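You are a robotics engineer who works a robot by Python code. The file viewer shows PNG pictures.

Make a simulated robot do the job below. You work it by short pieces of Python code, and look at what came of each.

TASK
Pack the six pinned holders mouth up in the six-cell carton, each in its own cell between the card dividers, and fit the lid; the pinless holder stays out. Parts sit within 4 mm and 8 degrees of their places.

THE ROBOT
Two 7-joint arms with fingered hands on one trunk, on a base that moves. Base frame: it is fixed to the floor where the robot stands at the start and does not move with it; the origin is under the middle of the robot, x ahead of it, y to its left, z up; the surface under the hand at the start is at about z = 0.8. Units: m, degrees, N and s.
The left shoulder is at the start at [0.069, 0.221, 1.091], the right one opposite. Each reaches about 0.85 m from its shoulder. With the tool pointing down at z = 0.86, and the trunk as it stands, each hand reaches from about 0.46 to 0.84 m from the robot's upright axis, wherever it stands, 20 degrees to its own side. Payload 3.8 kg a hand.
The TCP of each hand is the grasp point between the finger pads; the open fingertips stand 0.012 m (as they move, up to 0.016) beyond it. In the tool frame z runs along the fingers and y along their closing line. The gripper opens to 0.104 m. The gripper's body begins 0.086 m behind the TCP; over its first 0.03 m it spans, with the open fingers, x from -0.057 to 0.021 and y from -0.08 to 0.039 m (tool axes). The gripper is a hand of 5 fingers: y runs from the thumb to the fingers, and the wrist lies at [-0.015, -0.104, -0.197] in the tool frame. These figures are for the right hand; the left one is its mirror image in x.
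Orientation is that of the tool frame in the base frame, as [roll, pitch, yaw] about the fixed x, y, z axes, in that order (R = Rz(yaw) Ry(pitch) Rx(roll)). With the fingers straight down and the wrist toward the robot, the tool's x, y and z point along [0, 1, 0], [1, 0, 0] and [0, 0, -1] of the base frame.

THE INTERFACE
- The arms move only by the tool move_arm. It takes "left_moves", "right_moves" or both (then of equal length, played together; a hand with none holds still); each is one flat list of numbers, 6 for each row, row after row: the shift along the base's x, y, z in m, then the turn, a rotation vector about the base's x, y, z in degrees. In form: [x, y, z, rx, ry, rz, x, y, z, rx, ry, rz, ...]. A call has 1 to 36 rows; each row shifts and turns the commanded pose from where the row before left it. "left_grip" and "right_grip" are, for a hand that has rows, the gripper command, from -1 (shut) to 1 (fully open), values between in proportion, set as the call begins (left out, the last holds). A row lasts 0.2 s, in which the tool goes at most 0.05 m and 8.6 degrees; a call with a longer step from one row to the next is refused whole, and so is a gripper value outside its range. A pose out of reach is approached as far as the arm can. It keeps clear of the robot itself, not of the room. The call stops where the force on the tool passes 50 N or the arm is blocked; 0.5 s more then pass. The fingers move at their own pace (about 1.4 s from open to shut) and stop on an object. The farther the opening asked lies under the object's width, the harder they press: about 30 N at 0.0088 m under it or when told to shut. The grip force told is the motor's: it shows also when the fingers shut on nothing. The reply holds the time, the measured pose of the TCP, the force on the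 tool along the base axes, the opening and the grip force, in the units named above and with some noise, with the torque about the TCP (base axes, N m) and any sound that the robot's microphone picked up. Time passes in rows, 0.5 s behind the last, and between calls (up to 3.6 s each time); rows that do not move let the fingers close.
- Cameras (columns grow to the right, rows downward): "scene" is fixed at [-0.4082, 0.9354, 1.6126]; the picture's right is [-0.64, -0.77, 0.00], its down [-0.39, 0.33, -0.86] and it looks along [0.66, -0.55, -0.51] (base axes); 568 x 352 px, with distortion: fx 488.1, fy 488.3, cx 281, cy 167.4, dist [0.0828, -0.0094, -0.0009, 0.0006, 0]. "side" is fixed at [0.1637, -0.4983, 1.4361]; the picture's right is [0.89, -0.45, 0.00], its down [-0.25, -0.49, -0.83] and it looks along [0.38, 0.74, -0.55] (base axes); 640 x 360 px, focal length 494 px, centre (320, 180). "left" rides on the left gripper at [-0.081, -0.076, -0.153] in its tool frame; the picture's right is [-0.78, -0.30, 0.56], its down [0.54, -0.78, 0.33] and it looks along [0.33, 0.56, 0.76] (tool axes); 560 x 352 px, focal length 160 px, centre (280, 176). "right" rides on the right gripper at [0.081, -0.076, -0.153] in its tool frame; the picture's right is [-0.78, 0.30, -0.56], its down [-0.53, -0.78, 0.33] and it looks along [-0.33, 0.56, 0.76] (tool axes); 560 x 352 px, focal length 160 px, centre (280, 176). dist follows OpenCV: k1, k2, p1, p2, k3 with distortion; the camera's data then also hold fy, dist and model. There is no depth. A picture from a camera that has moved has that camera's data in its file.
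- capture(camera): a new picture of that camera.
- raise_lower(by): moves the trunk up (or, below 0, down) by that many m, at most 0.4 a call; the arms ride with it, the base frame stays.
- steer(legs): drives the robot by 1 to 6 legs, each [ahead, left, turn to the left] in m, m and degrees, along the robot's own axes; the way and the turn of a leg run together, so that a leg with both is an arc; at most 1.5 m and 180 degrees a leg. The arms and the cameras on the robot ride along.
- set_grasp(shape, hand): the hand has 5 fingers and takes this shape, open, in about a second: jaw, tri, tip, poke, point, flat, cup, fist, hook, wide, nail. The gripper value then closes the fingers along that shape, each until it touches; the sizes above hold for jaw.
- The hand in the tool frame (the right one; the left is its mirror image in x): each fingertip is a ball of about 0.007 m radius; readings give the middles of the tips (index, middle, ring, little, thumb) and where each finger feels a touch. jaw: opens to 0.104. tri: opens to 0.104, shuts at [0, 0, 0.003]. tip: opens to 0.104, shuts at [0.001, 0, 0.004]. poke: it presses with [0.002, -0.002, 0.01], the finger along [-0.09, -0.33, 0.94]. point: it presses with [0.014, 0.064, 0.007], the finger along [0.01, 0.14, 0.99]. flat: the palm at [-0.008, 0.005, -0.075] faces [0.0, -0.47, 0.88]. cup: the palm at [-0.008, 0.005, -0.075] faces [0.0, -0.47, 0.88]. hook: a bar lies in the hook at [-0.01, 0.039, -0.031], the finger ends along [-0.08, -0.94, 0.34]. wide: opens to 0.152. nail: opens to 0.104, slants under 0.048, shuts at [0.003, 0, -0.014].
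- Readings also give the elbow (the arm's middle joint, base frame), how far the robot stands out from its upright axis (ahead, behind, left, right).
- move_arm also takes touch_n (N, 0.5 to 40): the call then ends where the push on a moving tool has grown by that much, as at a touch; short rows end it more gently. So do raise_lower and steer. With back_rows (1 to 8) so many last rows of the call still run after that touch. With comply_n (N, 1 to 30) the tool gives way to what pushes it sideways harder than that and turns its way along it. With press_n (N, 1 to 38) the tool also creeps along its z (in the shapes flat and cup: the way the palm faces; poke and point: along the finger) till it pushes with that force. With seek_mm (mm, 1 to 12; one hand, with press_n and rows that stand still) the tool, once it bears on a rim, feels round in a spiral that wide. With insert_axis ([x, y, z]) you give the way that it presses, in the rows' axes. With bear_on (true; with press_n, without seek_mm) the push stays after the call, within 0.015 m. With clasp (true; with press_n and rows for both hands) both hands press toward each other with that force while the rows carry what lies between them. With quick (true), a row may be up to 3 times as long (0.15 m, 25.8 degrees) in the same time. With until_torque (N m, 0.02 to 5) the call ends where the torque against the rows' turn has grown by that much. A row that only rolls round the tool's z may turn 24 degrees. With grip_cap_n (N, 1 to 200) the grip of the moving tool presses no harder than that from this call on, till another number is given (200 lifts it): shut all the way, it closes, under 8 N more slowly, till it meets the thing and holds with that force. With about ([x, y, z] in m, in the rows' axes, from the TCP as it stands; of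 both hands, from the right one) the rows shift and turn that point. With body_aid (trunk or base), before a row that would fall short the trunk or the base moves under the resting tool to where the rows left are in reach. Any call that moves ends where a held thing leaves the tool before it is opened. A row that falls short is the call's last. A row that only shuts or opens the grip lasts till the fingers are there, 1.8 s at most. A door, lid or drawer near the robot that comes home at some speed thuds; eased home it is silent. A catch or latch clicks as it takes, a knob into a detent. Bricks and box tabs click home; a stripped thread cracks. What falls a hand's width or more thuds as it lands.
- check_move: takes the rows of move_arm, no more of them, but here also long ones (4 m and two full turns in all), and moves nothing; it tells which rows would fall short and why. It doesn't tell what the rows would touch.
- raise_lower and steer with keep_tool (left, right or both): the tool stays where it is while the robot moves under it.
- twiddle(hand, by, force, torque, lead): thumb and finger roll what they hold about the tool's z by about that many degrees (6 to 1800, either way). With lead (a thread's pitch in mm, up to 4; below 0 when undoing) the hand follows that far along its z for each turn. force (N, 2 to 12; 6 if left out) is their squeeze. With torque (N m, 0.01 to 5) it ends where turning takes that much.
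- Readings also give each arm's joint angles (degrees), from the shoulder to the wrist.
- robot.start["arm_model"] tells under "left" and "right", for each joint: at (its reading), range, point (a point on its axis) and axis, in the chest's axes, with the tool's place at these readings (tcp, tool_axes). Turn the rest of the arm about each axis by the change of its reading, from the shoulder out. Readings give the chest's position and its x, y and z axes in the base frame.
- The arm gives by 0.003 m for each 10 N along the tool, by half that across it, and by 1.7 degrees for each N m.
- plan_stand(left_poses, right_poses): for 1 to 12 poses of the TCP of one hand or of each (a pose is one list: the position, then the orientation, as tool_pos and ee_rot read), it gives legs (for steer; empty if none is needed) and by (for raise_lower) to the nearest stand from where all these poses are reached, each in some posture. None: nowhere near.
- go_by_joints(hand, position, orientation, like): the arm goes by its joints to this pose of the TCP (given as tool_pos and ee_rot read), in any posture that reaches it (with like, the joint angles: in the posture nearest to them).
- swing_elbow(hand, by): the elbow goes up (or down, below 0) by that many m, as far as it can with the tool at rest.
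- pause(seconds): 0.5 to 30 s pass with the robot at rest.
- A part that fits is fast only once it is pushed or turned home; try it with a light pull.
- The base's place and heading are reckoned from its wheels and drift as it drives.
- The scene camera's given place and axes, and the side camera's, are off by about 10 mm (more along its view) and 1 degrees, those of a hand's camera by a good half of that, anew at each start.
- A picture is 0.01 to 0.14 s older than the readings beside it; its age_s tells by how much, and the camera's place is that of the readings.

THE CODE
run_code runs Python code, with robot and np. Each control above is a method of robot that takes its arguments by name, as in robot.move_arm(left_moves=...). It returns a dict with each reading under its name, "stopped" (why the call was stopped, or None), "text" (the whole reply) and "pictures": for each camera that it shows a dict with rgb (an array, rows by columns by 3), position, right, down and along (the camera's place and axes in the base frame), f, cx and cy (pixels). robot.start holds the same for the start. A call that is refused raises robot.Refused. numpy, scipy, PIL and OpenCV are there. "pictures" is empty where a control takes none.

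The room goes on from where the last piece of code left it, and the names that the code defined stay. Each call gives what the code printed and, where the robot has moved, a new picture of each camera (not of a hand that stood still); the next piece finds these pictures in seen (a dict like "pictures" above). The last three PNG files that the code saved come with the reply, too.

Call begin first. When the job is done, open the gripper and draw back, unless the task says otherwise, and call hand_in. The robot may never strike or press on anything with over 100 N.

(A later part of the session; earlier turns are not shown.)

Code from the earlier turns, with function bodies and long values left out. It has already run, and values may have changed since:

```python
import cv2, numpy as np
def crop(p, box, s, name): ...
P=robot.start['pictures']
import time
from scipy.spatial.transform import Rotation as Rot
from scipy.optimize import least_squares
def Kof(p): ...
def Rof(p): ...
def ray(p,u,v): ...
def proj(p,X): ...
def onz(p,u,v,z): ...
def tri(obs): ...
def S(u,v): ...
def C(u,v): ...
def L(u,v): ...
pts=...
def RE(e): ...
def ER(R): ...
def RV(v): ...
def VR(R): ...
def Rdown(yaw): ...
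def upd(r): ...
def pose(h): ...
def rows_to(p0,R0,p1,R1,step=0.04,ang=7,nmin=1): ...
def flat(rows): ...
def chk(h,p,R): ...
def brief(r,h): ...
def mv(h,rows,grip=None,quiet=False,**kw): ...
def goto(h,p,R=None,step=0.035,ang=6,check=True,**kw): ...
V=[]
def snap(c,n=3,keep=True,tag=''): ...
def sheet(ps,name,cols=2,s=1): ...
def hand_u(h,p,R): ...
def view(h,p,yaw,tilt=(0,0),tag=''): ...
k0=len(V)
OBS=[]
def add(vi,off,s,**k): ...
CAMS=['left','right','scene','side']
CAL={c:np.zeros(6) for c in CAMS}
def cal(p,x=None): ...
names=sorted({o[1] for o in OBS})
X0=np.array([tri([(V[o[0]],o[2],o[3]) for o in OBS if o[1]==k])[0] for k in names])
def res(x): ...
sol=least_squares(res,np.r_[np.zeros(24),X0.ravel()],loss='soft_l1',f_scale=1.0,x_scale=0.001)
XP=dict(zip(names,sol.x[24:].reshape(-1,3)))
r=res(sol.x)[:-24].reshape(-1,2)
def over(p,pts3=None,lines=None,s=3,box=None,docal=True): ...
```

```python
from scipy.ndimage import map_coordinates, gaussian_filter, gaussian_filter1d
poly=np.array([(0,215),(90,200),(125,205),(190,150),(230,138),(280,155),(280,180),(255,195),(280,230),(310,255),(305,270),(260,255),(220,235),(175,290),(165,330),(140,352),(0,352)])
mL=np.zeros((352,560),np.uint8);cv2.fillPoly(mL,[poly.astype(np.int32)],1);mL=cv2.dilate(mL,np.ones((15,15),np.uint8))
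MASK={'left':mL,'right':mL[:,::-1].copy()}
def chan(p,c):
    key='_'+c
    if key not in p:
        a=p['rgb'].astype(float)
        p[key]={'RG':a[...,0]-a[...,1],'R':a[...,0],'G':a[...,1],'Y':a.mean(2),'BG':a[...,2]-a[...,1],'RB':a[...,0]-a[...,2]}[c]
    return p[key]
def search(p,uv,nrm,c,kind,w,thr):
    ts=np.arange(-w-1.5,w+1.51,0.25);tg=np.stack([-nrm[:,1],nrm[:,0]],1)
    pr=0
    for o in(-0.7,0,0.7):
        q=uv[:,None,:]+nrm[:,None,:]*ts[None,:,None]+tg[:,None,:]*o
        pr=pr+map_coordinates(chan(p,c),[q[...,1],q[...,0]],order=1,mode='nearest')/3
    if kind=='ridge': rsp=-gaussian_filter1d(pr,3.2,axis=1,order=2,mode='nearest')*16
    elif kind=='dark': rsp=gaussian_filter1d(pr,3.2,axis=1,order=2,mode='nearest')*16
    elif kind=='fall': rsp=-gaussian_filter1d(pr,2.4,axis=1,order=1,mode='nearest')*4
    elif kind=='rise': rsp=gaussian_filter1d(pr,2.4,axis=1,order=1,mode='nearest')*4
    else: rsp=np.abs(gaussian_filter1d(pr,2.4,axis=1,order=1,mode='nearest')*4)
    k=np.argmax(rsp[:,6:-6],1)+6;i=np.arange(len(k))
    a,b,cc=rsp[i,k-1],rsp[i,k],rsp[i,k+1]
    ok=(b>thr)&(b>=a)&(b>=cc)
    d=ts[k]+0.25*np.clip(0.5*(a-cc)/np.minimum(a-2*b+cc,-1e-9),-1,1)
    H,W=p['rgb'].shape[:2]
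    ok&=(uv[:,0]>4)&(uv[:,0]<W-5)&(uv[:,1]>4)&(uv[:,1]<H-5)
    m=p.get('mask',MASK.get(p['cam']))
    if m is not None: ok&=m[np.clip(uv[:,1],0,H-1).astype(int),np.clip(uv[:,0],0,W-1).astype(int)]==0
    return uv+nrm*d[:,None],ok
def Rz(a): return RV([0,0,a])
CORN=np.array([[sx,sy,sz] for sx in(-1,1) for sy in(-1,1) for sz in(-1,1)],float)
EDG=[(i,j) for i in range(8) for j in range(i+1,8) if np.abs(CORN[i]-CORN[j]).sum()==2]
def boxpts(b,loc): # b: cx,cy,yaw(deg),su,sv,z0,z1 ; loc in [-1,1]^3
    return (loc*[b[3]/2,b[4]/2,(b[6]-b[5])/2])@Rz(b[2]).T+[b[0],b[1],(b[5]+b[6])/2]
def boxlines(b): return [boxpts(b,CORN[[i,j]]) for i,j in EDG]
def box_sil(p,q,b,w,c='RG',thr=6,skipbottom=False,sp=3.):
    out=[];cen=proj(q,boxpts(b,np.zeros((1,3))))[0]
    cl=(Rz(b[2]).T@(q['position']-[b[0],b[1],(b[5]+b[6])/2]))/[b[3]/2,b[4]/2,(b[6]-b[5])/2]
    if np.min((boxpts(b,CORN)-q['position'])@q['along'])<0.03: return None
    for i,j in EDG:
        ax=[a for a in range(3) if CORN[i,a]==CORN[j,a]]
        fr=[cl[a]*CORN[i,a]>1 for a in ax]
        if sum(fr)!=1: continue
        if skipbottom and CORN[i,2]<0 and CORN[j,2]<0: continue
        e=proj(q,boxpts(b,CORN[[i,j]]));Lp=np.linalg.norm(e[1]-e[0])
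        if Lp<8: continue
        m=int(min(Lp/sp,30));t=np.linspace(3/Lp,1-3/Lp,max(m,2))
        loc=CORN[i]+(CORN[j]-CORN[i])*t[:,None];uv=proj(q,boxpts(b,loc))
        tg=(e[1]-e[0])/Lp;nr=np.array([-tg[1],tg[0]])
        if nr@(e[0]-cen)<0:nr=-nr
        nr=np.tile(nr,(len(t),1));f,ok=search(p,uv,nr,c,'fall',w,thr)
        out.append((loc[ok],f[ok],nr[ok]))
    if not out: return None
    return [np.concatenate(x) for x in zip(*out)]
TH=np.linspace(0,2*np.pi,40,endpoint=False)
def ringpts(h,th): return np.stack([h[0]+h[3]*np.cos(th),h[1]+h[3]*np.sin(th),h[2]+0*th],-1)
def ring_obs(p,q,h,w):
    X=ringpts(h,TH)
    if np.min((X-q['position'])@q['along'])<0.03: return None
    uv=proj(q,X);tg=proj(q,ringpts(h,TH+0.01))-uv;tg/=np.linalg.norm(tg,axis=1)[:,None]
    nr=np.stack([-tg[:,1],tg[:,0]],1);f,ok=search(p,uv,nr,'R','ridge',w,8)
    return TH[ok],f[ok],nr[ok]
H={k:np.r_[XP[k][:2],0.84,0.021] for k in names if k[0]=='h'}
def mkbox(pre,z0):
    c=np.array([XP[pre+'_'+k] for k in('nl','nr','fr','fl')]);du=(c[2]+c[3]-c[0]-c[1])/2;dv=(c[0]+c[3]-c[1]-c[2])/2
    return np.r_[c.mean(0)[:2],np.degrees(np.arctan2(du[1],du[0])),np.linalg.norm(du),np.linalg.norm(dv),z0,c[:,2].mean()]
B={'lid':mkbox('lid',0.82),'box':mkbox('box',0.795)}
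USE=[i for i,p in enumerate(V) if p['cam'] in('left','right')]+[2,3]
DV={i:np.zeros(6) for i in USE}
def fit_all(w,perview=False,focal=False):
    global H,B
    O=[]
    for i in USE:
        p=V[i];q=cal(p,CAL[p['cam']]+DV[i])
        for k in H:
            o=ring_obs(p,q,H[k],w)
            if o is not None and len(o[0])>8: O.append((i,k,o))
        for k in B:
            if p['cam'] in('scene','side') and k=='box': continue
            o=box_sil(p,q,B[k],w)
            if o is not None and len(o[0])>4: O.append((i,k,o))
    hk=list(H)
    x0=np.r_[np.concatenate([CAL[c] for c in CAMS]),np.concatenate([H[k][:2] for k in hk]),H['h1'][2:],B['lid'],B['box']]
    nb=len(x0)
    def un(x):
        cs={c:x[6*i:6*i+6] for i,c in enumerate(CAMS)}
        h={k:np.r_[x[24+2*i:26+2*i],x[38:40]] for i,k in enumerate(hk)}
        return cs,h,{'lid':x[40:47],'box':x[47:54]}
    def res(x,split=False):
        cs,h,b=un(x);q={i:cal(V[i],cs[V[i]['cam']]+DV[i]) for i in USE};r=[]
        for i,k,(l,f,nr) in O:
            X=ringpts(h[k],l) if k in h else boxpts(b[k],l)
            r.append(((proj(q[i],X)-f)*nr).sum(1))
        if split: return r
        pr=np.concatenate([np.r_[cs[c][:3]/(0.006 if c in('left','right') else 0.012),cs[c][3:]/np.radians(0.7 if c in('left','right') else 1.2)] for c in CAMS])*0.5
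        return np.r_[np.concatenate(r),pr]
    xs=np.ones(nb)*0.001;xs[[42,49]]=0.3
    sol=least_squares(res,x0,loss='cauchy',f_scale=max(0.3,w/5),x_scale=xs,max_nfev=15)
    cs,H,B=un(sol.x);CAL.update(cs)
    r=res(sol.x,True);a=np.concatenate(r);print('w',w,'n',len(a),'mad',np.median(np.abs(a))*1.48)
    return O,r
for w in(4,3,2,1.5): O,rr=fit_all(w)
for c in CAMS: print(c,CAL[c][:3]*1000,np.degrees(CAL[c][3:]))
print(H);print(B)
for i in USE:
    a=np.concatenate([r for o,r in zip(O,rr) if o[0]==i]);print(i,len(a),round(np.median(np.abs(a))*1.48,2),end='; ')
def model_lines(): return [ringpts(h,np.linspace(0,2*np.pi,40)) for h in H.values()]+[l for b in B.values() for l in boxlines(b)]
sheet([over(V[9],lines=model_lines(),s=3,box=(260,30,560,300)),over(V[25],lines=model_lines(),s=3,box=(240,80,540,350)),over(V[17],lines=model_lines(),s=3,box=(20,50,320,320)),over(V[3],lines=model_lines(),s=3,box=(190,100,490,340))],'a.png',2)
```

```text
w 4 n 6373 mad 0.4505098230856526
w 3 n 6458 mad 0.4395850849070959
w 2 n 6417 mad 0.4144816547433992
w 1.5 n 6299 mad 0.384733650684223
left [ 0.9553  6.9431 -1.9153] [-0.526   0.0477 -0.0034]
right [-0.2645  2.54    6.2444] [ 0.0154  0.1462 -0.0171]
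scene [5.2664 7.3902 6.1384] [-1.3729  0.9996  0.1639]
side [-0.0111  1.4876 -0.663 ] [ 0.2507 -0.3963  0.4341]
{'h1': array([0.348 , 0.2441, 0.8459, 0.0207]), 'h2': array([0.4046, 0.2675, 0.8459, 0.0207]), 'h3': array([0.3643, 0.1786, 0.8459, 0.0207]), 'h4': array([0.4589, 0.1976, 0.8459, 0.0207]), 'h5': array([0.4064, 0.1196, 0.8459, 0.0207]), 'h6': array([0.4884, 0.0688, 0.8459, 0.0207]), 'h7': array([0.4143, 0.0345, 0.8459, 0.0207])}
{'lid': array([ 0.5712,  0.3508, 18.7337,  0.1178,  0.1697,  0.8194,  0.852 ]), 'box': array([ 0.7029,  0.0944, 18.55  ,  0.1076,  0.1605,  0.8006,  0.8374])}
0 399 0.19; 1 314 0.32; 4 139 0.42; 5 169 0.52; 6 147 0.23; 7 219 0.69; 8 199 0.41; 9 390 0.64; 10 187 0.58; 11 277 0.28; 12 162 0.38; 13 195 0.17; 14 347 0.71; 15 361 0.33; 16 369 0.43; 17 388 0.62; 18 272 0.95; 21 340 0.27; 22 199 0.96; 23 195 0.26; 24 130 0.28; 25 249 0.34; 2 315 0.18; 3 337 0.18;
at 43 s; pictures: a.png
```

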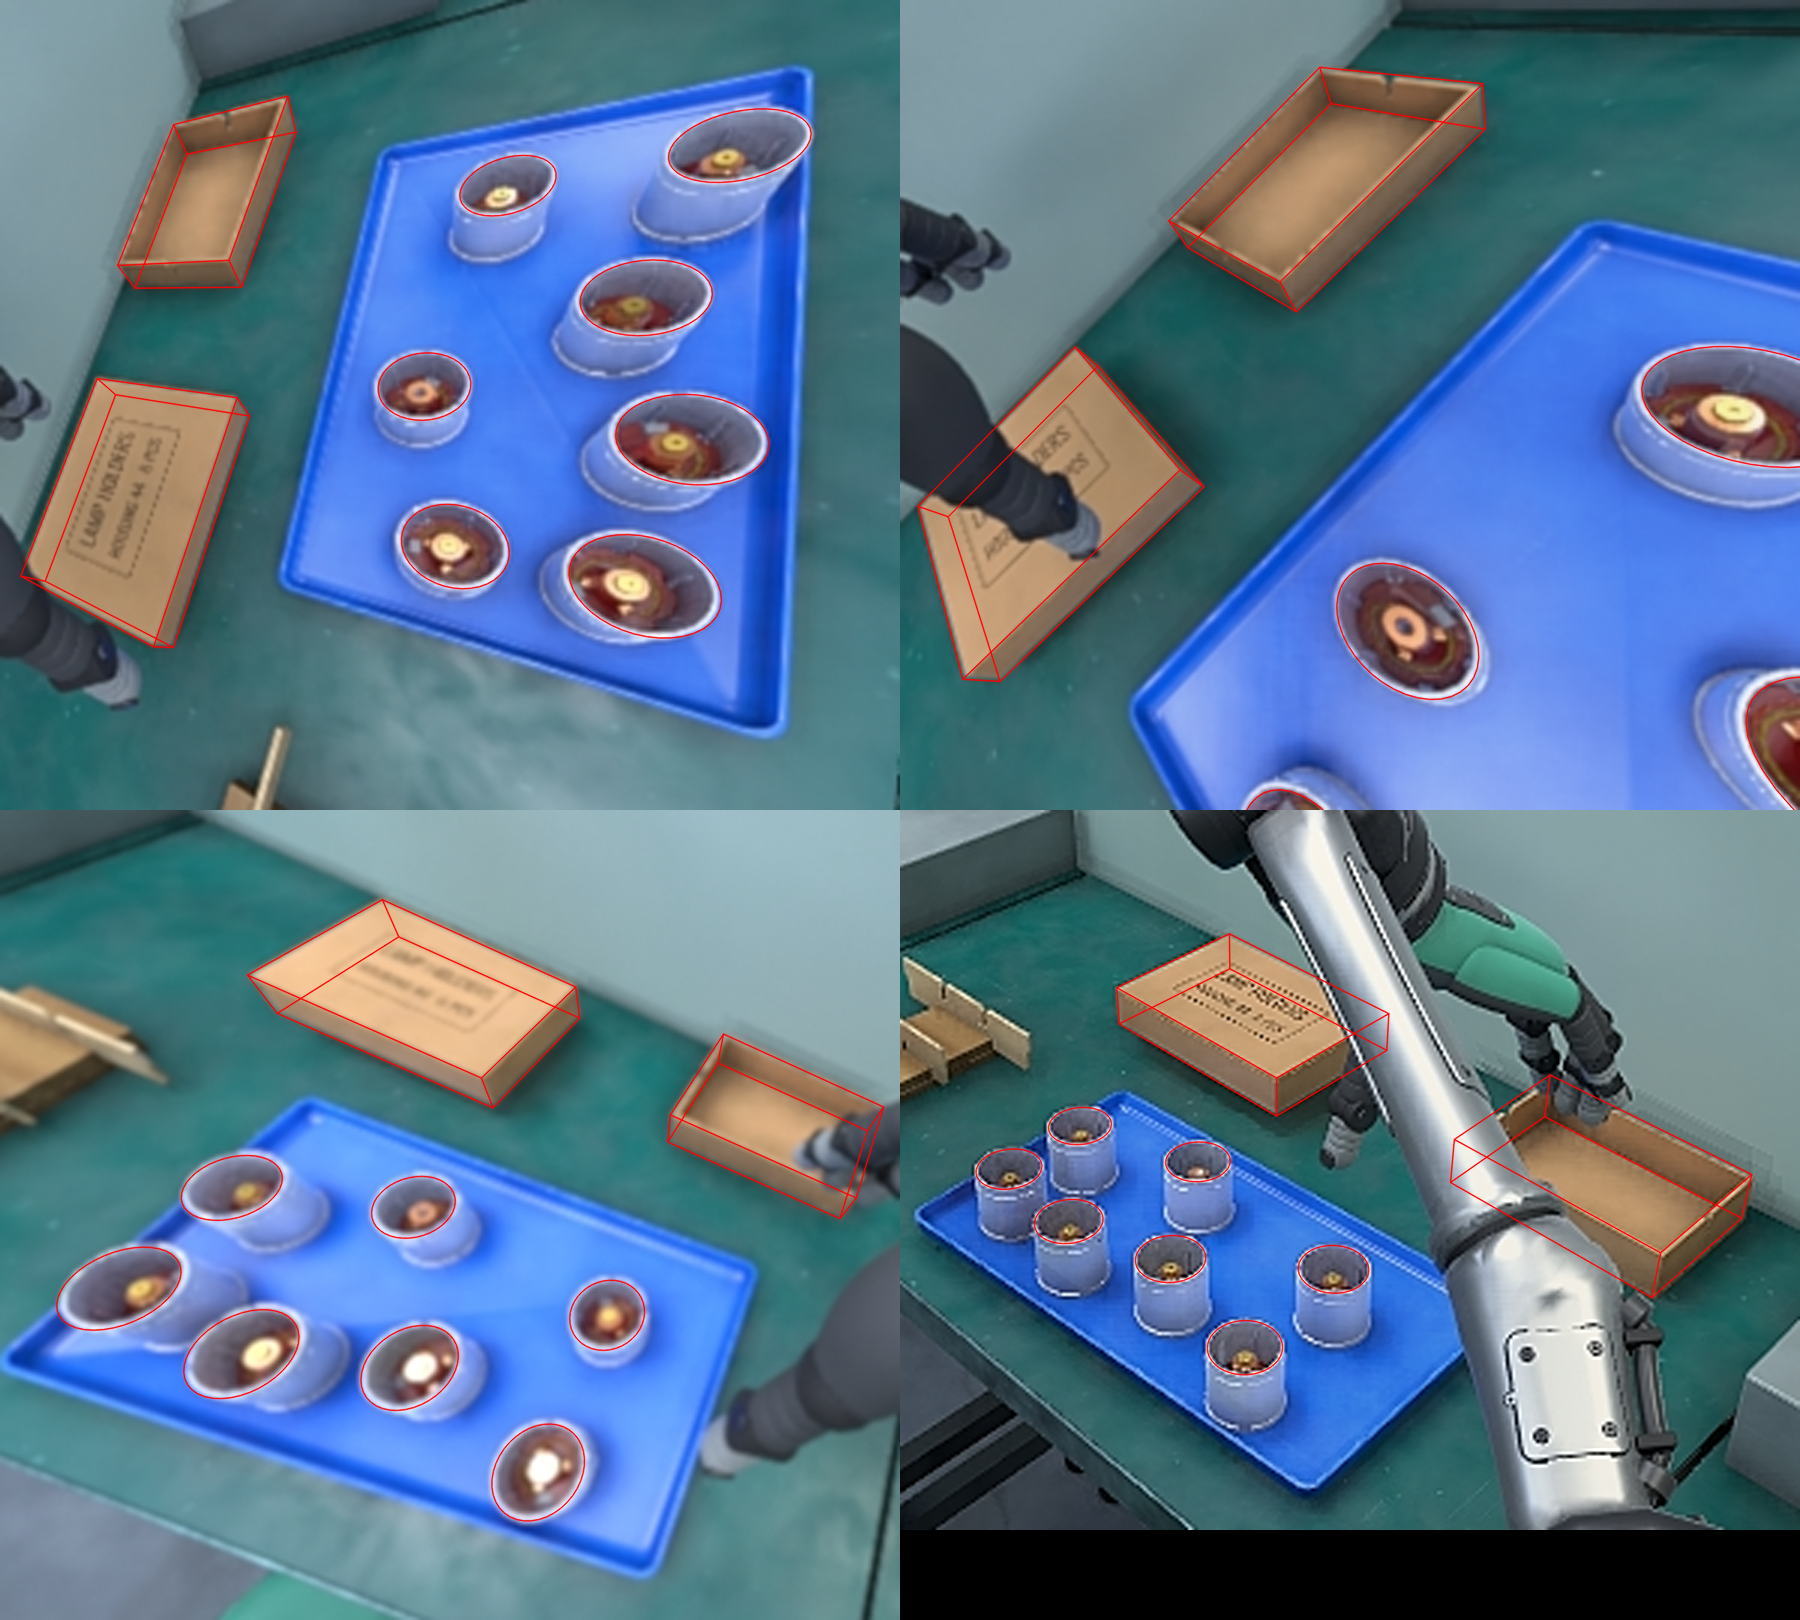

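```python
from scipy.sparse import lil_matrix
def gather(w,use):
    O=[]
    for i in use:
        p=V[i];q=cal(p,CAL[p['cam']]+DV[i])
        for k in H:
            o=ring_obs(p,q,H[k],w)
            if o is not None and len(o[0])>8: O.append((i,k,o))
        for k in B:
            if p['cam'] in('scene','side') and k=='box' and i<10: continue
            o=box_sil(p,q,B[k],w)
            if o is not None and len(o[0])>4: O.append((i,k,o))
    return O
def fit_pv(w,sp=0.0008,sr=0.15):
    global H,B
    O=gather(w,USE);hk=list(H);hv=[i for i in USE if V[i]['cam'] in('left','right')]
    x0=np.r_[np.concatenate([CAL[c] for c in CAMS]),np.concatenate([H[k][:2] for k in hk]),H['h1'][2:],B['lid'],B['box'],np.concatenate([DV[i] for i in hv])]
    def un(x):
        cs={c:x[6*i:6*i+6] for i,c in enumerate(CAMS)}
        h={k:np.r_[x[24+2*i:26+2*i],x[38:40]] for i,k in enumerate(hk)}
        dv={i:np.zeros(6) for i in USE};dv.update({i:x[54+6*j:60+6*j] for j,i in enumerate(hv)})
        return cs,h,{'lid':x[40:47],'box':x[47:54]},dv
    def res(x,split=False):
        cs,h,b,dv=un(x);q={i:cal(V[i],cs[V[i]['cam']]+dv[i]) for i in USE};r=[]
        for i,k,(l,f,nr) in O:
            X=ringpts(h[k],l) if k in h else boxpts(b[k],l)
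            r.append(((proj(q[i],X)-f)*nr).sum(1))
        if split: return r
        a=np.concatenate(r)/0.3; a=np.sign(a)*np.sqrt(np.log1p(a*a))*0.5
        pr=np.concatenate([np.r_[cs[c][:3]/(0.006 if c in('left','right') else 0.012),cs[c][3:]/np.radians(0.7 if c in('left','right') else 1.2)] for c in CAMS])
        pv=np.concatenate([np.r_[dv[i][:3]/sp,dv[i][3:]/np.radians(sr)] for i in hv])
        return np.r_[a,pr,pv]
    xs=np.ones(len(x0))*0.001;xs[[42,49]]=0.3
    sol=least_squares(res,x0,x_scale=xs,max_nfev=8)
    cs,H,B,dv=un(sol.x);CAL.update(cs);DV.update(dv)
    r=res(sol.x,True);a=np.concatenate(r);print('w',w,'n',len(a),'mad',np.median(np.abs(a))*1.48)
    cov=np.linalg.inv(sol.jac.T@sol.jac);return np.sqrt(np.diag(cov))
t0=time.time()
for w in(2,1.5): sd=fit_pv(w)
print(time.time()-t0)
for j,c in enumerate(CAMS): print(c,CAL[c][:3]*1000,np.degrees(CAL[c][3:]),'sd',sd[6*j:6*j+3]*1000,np.degrees(sd[6*j+3:6*j+6]))
print(H);print(B);print(sd[24:54])
for c in('left','right'):
    ids=[i for i in USE if V[i]['cam']==c]
    A=[];Bq=[]
    for i in ids:
        p=V[i];q=cal(p,CAL[c]+DV[i])
        A.append(np.r_[p['tR'].T@(q['position']-p['tp'])*1000,VR(Rof(q)@p['tR']@(Rof(V[ids[0]])@V[ids[0]]['tR']).T)])
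        Bq.append(np.r_[DV[i][:3]*1000,np.degrees(DV[i][3:])])
    print(c,'fit vs tool sd',np.std(A,0),'fit vs given',np.std(Bq,0))
```

```text
w 2 n 6395 mad 0.13473977369169637
w 1.5 n 6461 mad 0.13285479146441023
60.31085562705994
left [-1.9135  4.6729 -3.3474] [-0.3932 -0.0743 -0.0248] sd [1.0888 0.8608 1.2715] [0.0743 0.0731 0.0769]
right [ 1.8029 -0.0753  4.0477] [ 0.2339  0.1146 -0.0287] sd [0.9818 0.9674 1.2959] [0.0802 0.0764 0.0833]
scene [-0.6764  0.0803  2.7631] [-1.1987  0.7883  0.2678] sd [4.0161 3.6993 2.7851] [0.1464 0.1669 0.0916]
side [-0.6721 -0.2073 -1.2403] [ 0.176  -0.4784  0.358 ] sd [2.3559 2.2616 2.2417] [0.1063 0.1378 0.1086]
{'h1': array([0.3491, 0.2444, 0.8493, 0.0207]), 'h2': array([0.4056, 0.2678, 0.8493, 0.0207]), 'h3': array([0.3654, 0.1789, 0.8493, 0.0207]), 'h4': array([0.4596, 0.1976, 0.8493, 0.0207]), 'h5': array([0.407 , 0.1198, 0.8493, 0.0207]), 'h6': array([0.4891, 0.0688, 0.8493, 0.0207]), 'h7': array([0.4146, 0.0346, 0.8493, 0.0207])}
{'lid': array([ 0.572 ,  0.3513, 18.743 ,  0.118 ,  0.1699,  0.8224,  0.8548]), 'box': array([ 0.7045,  0.0939, 18.5469,  0.108 ,  0.1612,  0.8024,  0.8391])}
[0.0008 0.0008 0.0008 0.0008 0.0008 0.0008 0.0008 0.0008 0.0008 0.0008 0.0008 0.0008 0.0008 0.0008 0.0016 0.     0.0008 0.0008 0.0918 0.0002 0.0003 0.0016
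 0.0016 0.0009 0.0009 0.1043 0.0003 0.0004 0.0016 0.0016]
left fit vs tool sd [0.8446 0.7365 0.9944 0.0864 0.07   0.081 ] fit vs given [0.4142 0.5902 0.7634 0.0494 0.0639 0.0431]
right fit vs tool sd [0.5336 0.5308 0.4637 0.0987 0.0634 0.0762] fit vs given [0.2686 0.3502 0.5187 0.0625 0.077  0.076 ]
at 43 s; pictures: none, as the robot has not moved
```

```python
CMD={h:list(pose(h))+[1] for h in('left','right')}
def track(h,rows,r,plain=True):
    p,R,k=CMD[h];pm,Rm=pose(h)
    if r['stopped'] or not plain: CMD[h]=[pm,Rm,1];return
    for w in rows: p=p+np.array(w[:3]);R=RV(w[3:])@R
    e=pm-p;ew=VR(Rm@R.T)
    if np.linalg.norm(e)>0.004 or np.linalg.norm(ew)>1.2: print('  tracking gap',e*1000,ew);
    if np.linalg.norm(e)>0.008 or np.linalg.norm(ew)>3: CMD[h]=[pm,Rm,1];return
    if np.abs(np.array(rows)).max()==0: CMD[h]=[p,R,k];return
    k=min(k+1,8);CMD[h]=[p+e/k,RV(ew/k)@R,k]
def mv(h,rows,grip=None,quiet=False,blend=True,**kw):
    a={h+'_moves':flat(rows)}
    if grip is not None: a[h+'_grip']=float(grip)
    r=upd(robot.move_arm(**a,**kw))
    if not quiet or r['stopped']: print(brief(r,h))
    if blend or r['stopped']: track(h,rows,r,not any(k in kw for k in('press_n','comply_n','seek_mm')))
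    else:
        for w in rows: CMD[h][0]=CMD[h][0]+np.array(w[:3]);CMD[h][1]=RV(w[3:])@CMD[h][1]
    return r
def goto(h,p=None,R=None,step=0.035,ang=6,check=True,**kw):
    p0,R0,_=CMD[h]
    if R is None: R=R0
    if p is None: p=p0
    rows=rows_to(p0,R0,p,R,step,ang)
    if check:
        for_check=rows if len(rows)<=36 else [list(np.sum(rows,0))]
        t=robot.check_move(**{h+'_moves':flat(for_check)})['text']
        if 'every row is in reach' not in t:
            print('NOT MOVED',t.split('\n')[0]); return None
    while rows:
        r=mv(h,rows[:36],**kw); rows=rows[36:]
        if r['stopped']: break
    return r
def snap(c,n=3,keep=True,tag=''):
    ps=[robot.capture(camera=c)['pictures'][c] for i in range(n)]
    p=dict(ps[-1]); p['rgb']=np.round(np.mean([q['rgb'].astype(float) for q in ps],0)).astype(np.uint8)
    p['cam']=c;p['tag']=tag;p['poss']=[q['position'] for q in ps]
    if c in('left','right'): p['tp'],p['tR']=pose(c);p['cp'],p['cR']=CMD[c][0].copy(),CMD[c][1].copy()
    if keep: V.append(p);DV[len(V)-1]=np.zeros(6)
    return p
k0=len(V)
for a in [((0.50,0.45,1.0),10),((0.46,0.50,0.90),20),((0.42,0.46,0.90),20),((0.38,0.52,0.89),20),((0.36,0.60,0.91),20),((0.36,0.58,0.92),0,(0,-20)),((0.37,0.50,0.92),30,(-20,0))]:
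    view('left',*a)
print(V[-1]['poss'])
sheet([p['rgb'][:,230:] for p in V[k0+1:]],'a.png',3,2)
```

```text
26 left [0.4992, 0.4498, 1.0011] [179.8, -0.1, 100.0] [20.6, 80.4, 15.0, 109.0, 71.6, -82.3, 25.5]
27 left [0.4603, 0.4997, 0.9015] [179.7, 0.0, 109.9] [0.4, 57.2, 34.1, 114.6, 50.9, -85.1, 21.5]
28 left [0.4207, 0.4599, 0.9] [179.7, 0.1, 110.0] [-6.0, 50.2, 40.3, 127.3, 48.6, -90.6, 24.0]
29 left [0.3787, 0.521, 0.8892] [179.7, 0.1, 110.0] [-11.4, 42.9, 52.8, 123.8, 51.7, -89.7, 9.9]
30 left [0.3589, 0.6004, 0.9115] [-180.0, -0.2, 110.0] [-9.8, 47.1, 60.9, 110.5, 56.7, -90.7, -2.2]
31 left [0.36, 0.5794, 0.9191] [179.9, 20.0, 89.9] [-1.5, 52.2, 59.8, 90.7, 81.5, -99.8, -17.6]
32 left [0.3701, 0.4994, 0.9211] [160.0, -0.2, 119.9] [-13.0, 25.5, 55.1, 142.4, 34.6, -79.8, 15.0]
[array([0.3012, 0.3659, 1.0383]), array([0.3012, 0.3659, 1.0383]), array([0.3012, 0.3659, 1.0383])]
at 56 s; pictures: scene, left, side, a.png
```

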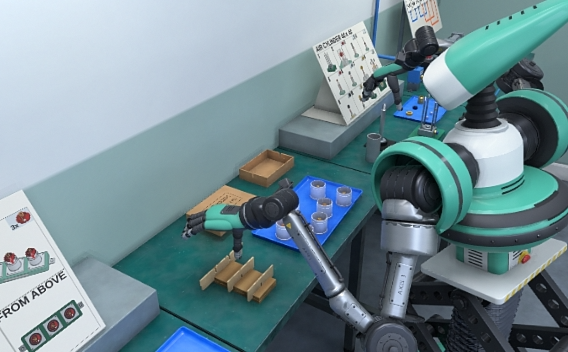

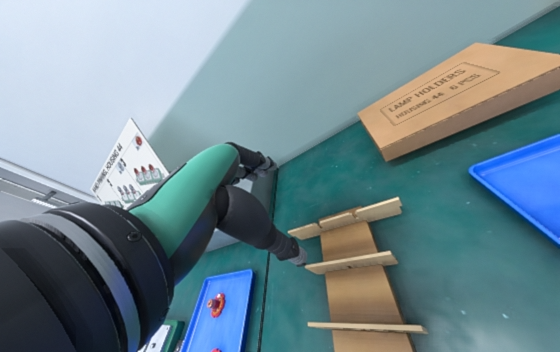

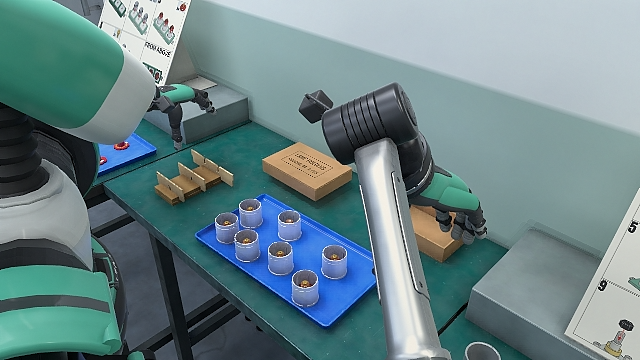

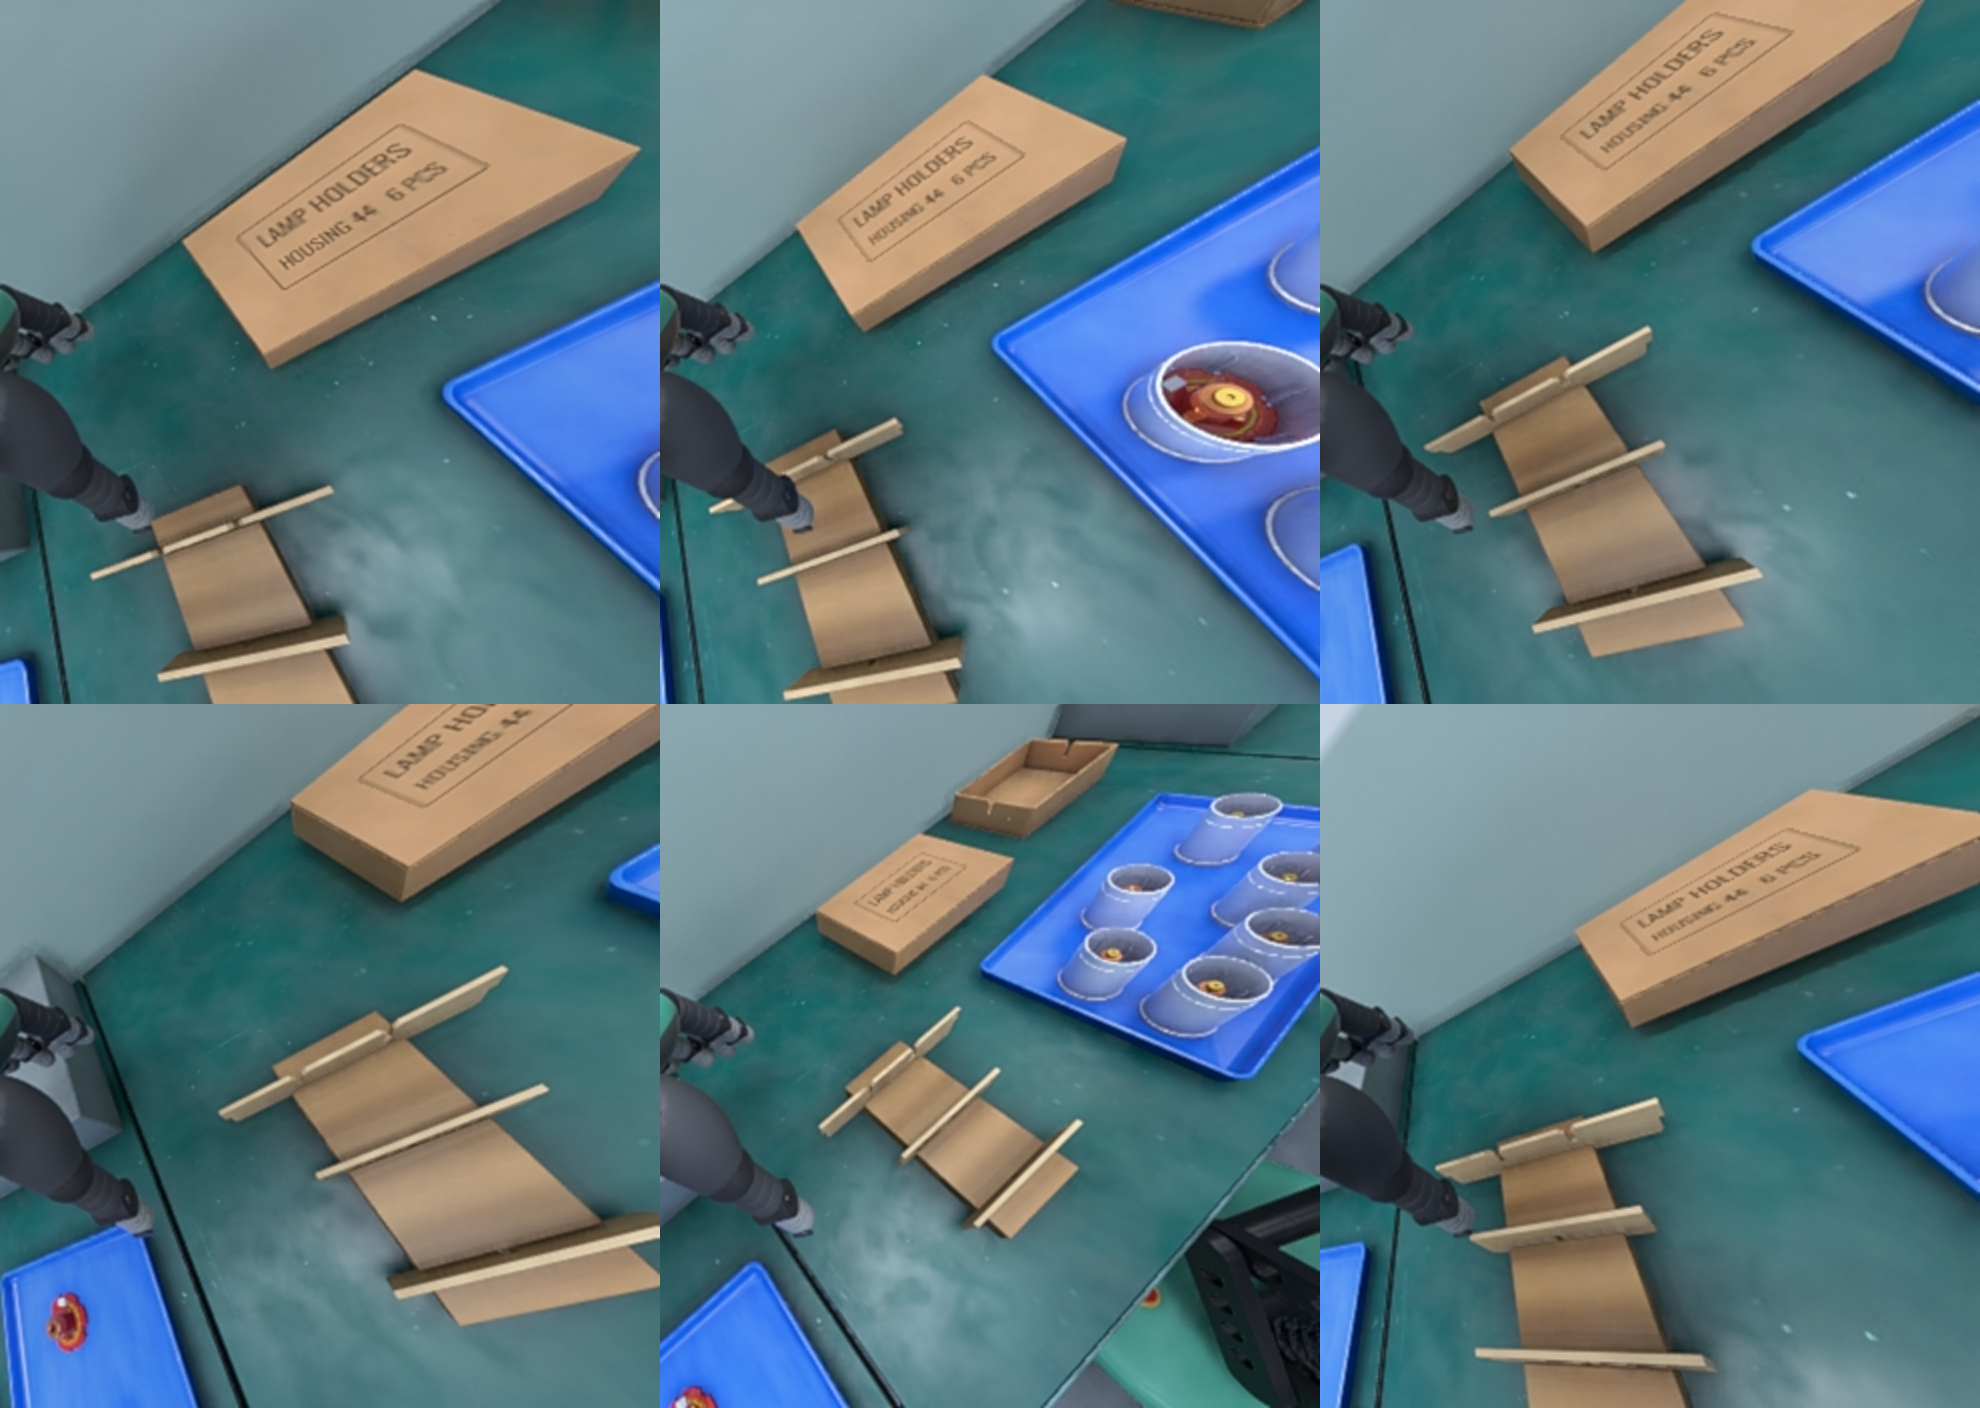

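```python
USE+=list(range(26,33))
t0=time.time()
for w in(2.5,1.5): sd=fit_pv(w)
print(time.time()-t0)
for j,c in enumerate(CAMS): print(c,CAL[c][:3]*1000,np.degrees(CAL[c][3:]),'sd',sd[6*j:6*j+3]*1000,np.degrees(sd[6*j+3:6*j+6]))
print(H);print(B)
def Q(i): return cal(V[i],CAL[V[i]['cam']]+DV[i])
def T6(i,u,v):
    k=i-27;return (Q(i),230+(u-660*(k%3)+.5)/2-.5,(v-704*(k//3)+.5)/2-.5)
E={'Ll':[T6(27,91,577),T6(29,1425,447),T6(30,220,1113),T6(31,820,1128),T6(32,1437,1168)],
'Lr':[T6(27,332,489),T6(28,898,421),T6(29,1649,329),T6(30,506,968),T6(31,958,1008),T6(32,1659,1101)],
'Al':[T6(27,160,677),T6(28,758,582),T6(29,1490,515),T6(30,318,1175),T6(31,902,1160),T6(32,1472,1238)],
'Ar':[T6(27,348,637),T6(28,897,534),T6(29,1663,445),T6(30,547,1087),T6(31,997,1070),T6(32,1641,1210)],
'Bl':[T6(28,785,696),T6(29,1534,628),T6(30,395,1294),T6(31,977,1224),T6(32,1476,1353)],
'Br':[T6(28,961,661),T6(29,1760,572),T6(31,1080,1122),T6(32,1703,1361)]}
EP={}
for k,o in E.items(): X,e=tri(o);EP[k]=X;print(k,X,e*1000)
for k in 'LAB':
    d=EP[k+'l']-EP[k+'r'];print(k,(EP[k+'l']+EP[k+'r'])/2,np.linalg.norm(d),np.degrees(np.arctan2(d[1],d[0]))-90)
def rect(q,o,ex,ey,xr,yr,ppm=6,grid=0.01):
    xs=np.arange(xr[0],xr[1],0.001/ppm);ys=np.arange(yr[1],yr[0],-0.001/ppm)
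    X=np.array(o)+xs[None,:,None]*np.array(ex)+ys[:,None,None]*np.array(ey)
    uv=proj(q,X).astype(np.float32)
    im=cv2.remap(q['rgb'],uv[...,0],uv[...,1],cv2.INTER_CUBIC)
    if grid:
        for g in np.arange(np.ceil(xr[0]/grid),xr[1]/grid):
            x=int(round((g*grid-xr[0])*1000*ppm));cv2.line(im,(x,0),(x,8),(255,255,0),1);cv2.line(im,(x,im.shape[0]-8),(x,im.shape[0]),(255,255,0),1)
            cv2.putText(im,str(int(round(g*grid*1000))),(x-10,20),0,0.35,(255,255,0),1)
        for g in np.arange(np.ceil(yr[0]/grid),yr[1]/grid):
            y=int(round((yr[1]-g*grid)*1000*ppm));cv2.line(im,(0,y),(8,y),(255,255,0),1);cv2.line(im,(im.shape[1]-8,y),(im.shape[1],y),(255,255,0),1)
            cv2.putText(im,str(int(round(g*grid*1000))),(10,y+4),0,0.35,(255,255,0),1)
    return im
ez=np.array([0,0,1.])
def face(k,i,off):
    c=(EP[k+'l']+EP[k+'r'])/2;d=EP[k+'r']-EP[k+'l'];d[2]=0;d/=np.linalg.norm(d);nn=np.cross(ez,d)
    return rect(Q(i),c+nn*off,d,ez,(-0.095,0.095),(-0.045,0.012),5)
sheet([face('L',i,-0.002) for i in(2,3,32,17)]+[face('A',i,-0.002) for i in(2,3,32)]+[face('B',3,-0.002)],'a.png',2)
```

```text
w 2.5 n 7596 mad 0.1323274079423397
w 1.5 n 7607 mad 0.1305814819485225
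75.15586304664612
left [-1.3368  4.9536 -2.0114] [-0.4671 -0.0558 -0.038 ] sd [0.8861 0.8017 1.0345] [0.061  0.0642 0.0659]
right [1.1241 0.2053 5.4884] [ 0.2574  0.0852 -0.0647] sd [0.9014 0.8242 1.0556] [0.0765 0.0729 0.0773]
scene [-2.0189  1.2291  3.4312] [-1.1948  0.7493  0.2375] sd [3.9364 3.6231 2.5852] [0.1453 0.1642 0.087 ]
side [-0.7346  0.8504 -0.5169] [ 0.1883 -0.5166  0.3224] sd [2.2879 2.0901 2.1598] [0.1045 0.1347 0.1061]
{'h1': array([0.3497, 0.2446, 0.8475, 0.0207]), 'h2': array([0.4063, 0.268 , 0.8475, 0.0207]), 'h3': array([0.3659, 0.1791, 0.8475, 0.0207]), 'h4': array([0.4603, 0.1977, 0.8475, 0.0207]), 'h5': array([0.4075, 0.1199, 0.8475, 0.0207]), 'h6': array([0.4896, 0.0688, 0.8475, 0.0207]), 'h7': array([0.415 , 0.0346, 0.8475, 0.0207])}
{'lid': array([ 0.5729,  0.3514, 18.7061,  0.1181,  0.1702,  0.8208,  0.853 ]), 'box': array([ 0.7052,  0.0937, 18.5022,  0.108 ,  0.1613,  0.8008,  0.8374])}
Ll [0.3625 0.5496 0.8405] [0.4446 0.3926 0.1199 0.2398 0.6166]
Lr [0.4141 0.3976 0.8389] [0.4604 0.6543 0.7038 0.3661 0.9728 0.3398]
Al [0.3195 0.5044 0.8381] [0.6624 0.915  0.8909 1.4592 0.9563 0.1986]
Ar [0.3518 0.4086 0.8394] [0.759  0.3484 1.0407 0.7753 0.9073 0.5844]
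Bl [0.268  0.4857 0.8404] [0.6198 0.1617 0.6192 0.9502 1.1087]
Br [0.2998 0.3905 0.8386] [1.0962 0.5282 0.5196 0.9722]
L [0.3883 0.4736 0.8397] 0.1604976098601413 18.756752603474254
A [0.3357 0.4565 0.8388] 0.10113658615712649 18.662822267641943
B [0.2839 0.4381 0.8395] 0.10043769029116663 18.473062177288412
at 56 s; pictures: a.png
```

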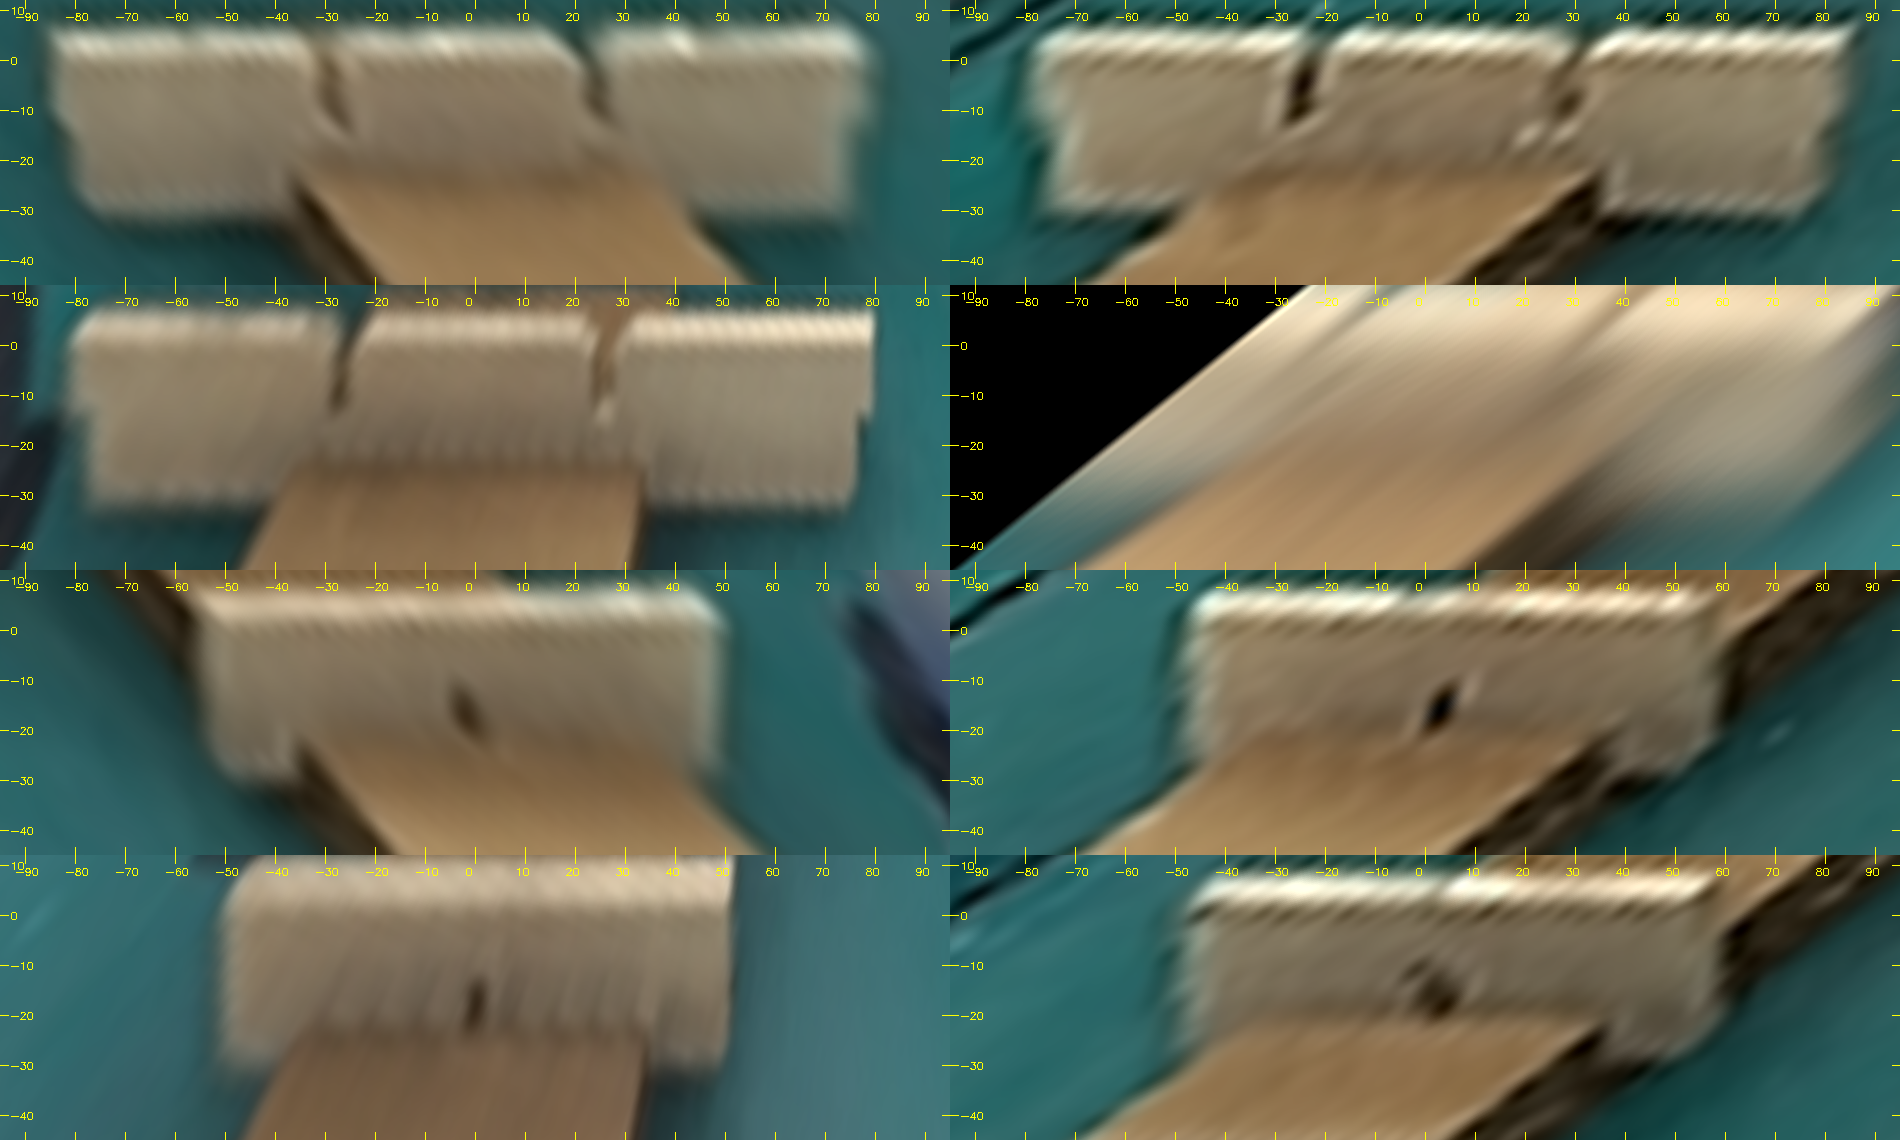

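```python
YAW=18.6
n=np.array([np.cos(np.radians(YAW)),np.sin(np.radians(YAW)),0]);tv=np.cross(ez,n)
def UV(X): return np.array([np.dot(X,n),np.dot(X,tv),X[2]])
def XY(u,v,z): return n*u+tv*v+ez*z
bc=np.r_[B['box'][:2],B['box'][6]];print('box',UV(bc),'lid',UV(np.r_[B['lid'][:2],B['lid'][6]]))
for k in H: print(k,UV(H[k][:3]))
sheet([rect(Q(i),XY(0,0,0.8008),-tv,n,(-0.35,0.3),(0.6,0.85),1.4,0.05) for i in(21,22,12,3,4,8)],'a.png',2)
sheet([rect(Q(i),bc,-tv,n,(-0.095,0.095),(-0.07,0.07),4.5) for i in(22,12,8,23)],'b.png',2)
sheet([rect(Q(i),bc+tv*o,n,ez,(-0.06,0.06),(-0.045,0.012),7) for i,o in((31,0.08),(7,0.08),(0,-0.077),(22,-0.077),(3,-0.08),(2,-0.077))],'c.png',2)
```

```text
box [ 0.6983 -0.1361  0.8374] lid [0.655  0.1503 0.853 ]
h1 [0.4095 0.1203 0.8475]
h2 [0.4705 0.1244 0.8475]
h3 [0.4039 0.053  0.8475]
h4 [0.4993 0.0406 0.8475]
h5 [ 0.4245 -0.0164  0.8475]
h6 [ 0.486  -0.091   0.8475]
h7 [ 0.4044 -0.0995  0.8475]
at 56 s; pictures: a.png, b.png, c.png
```

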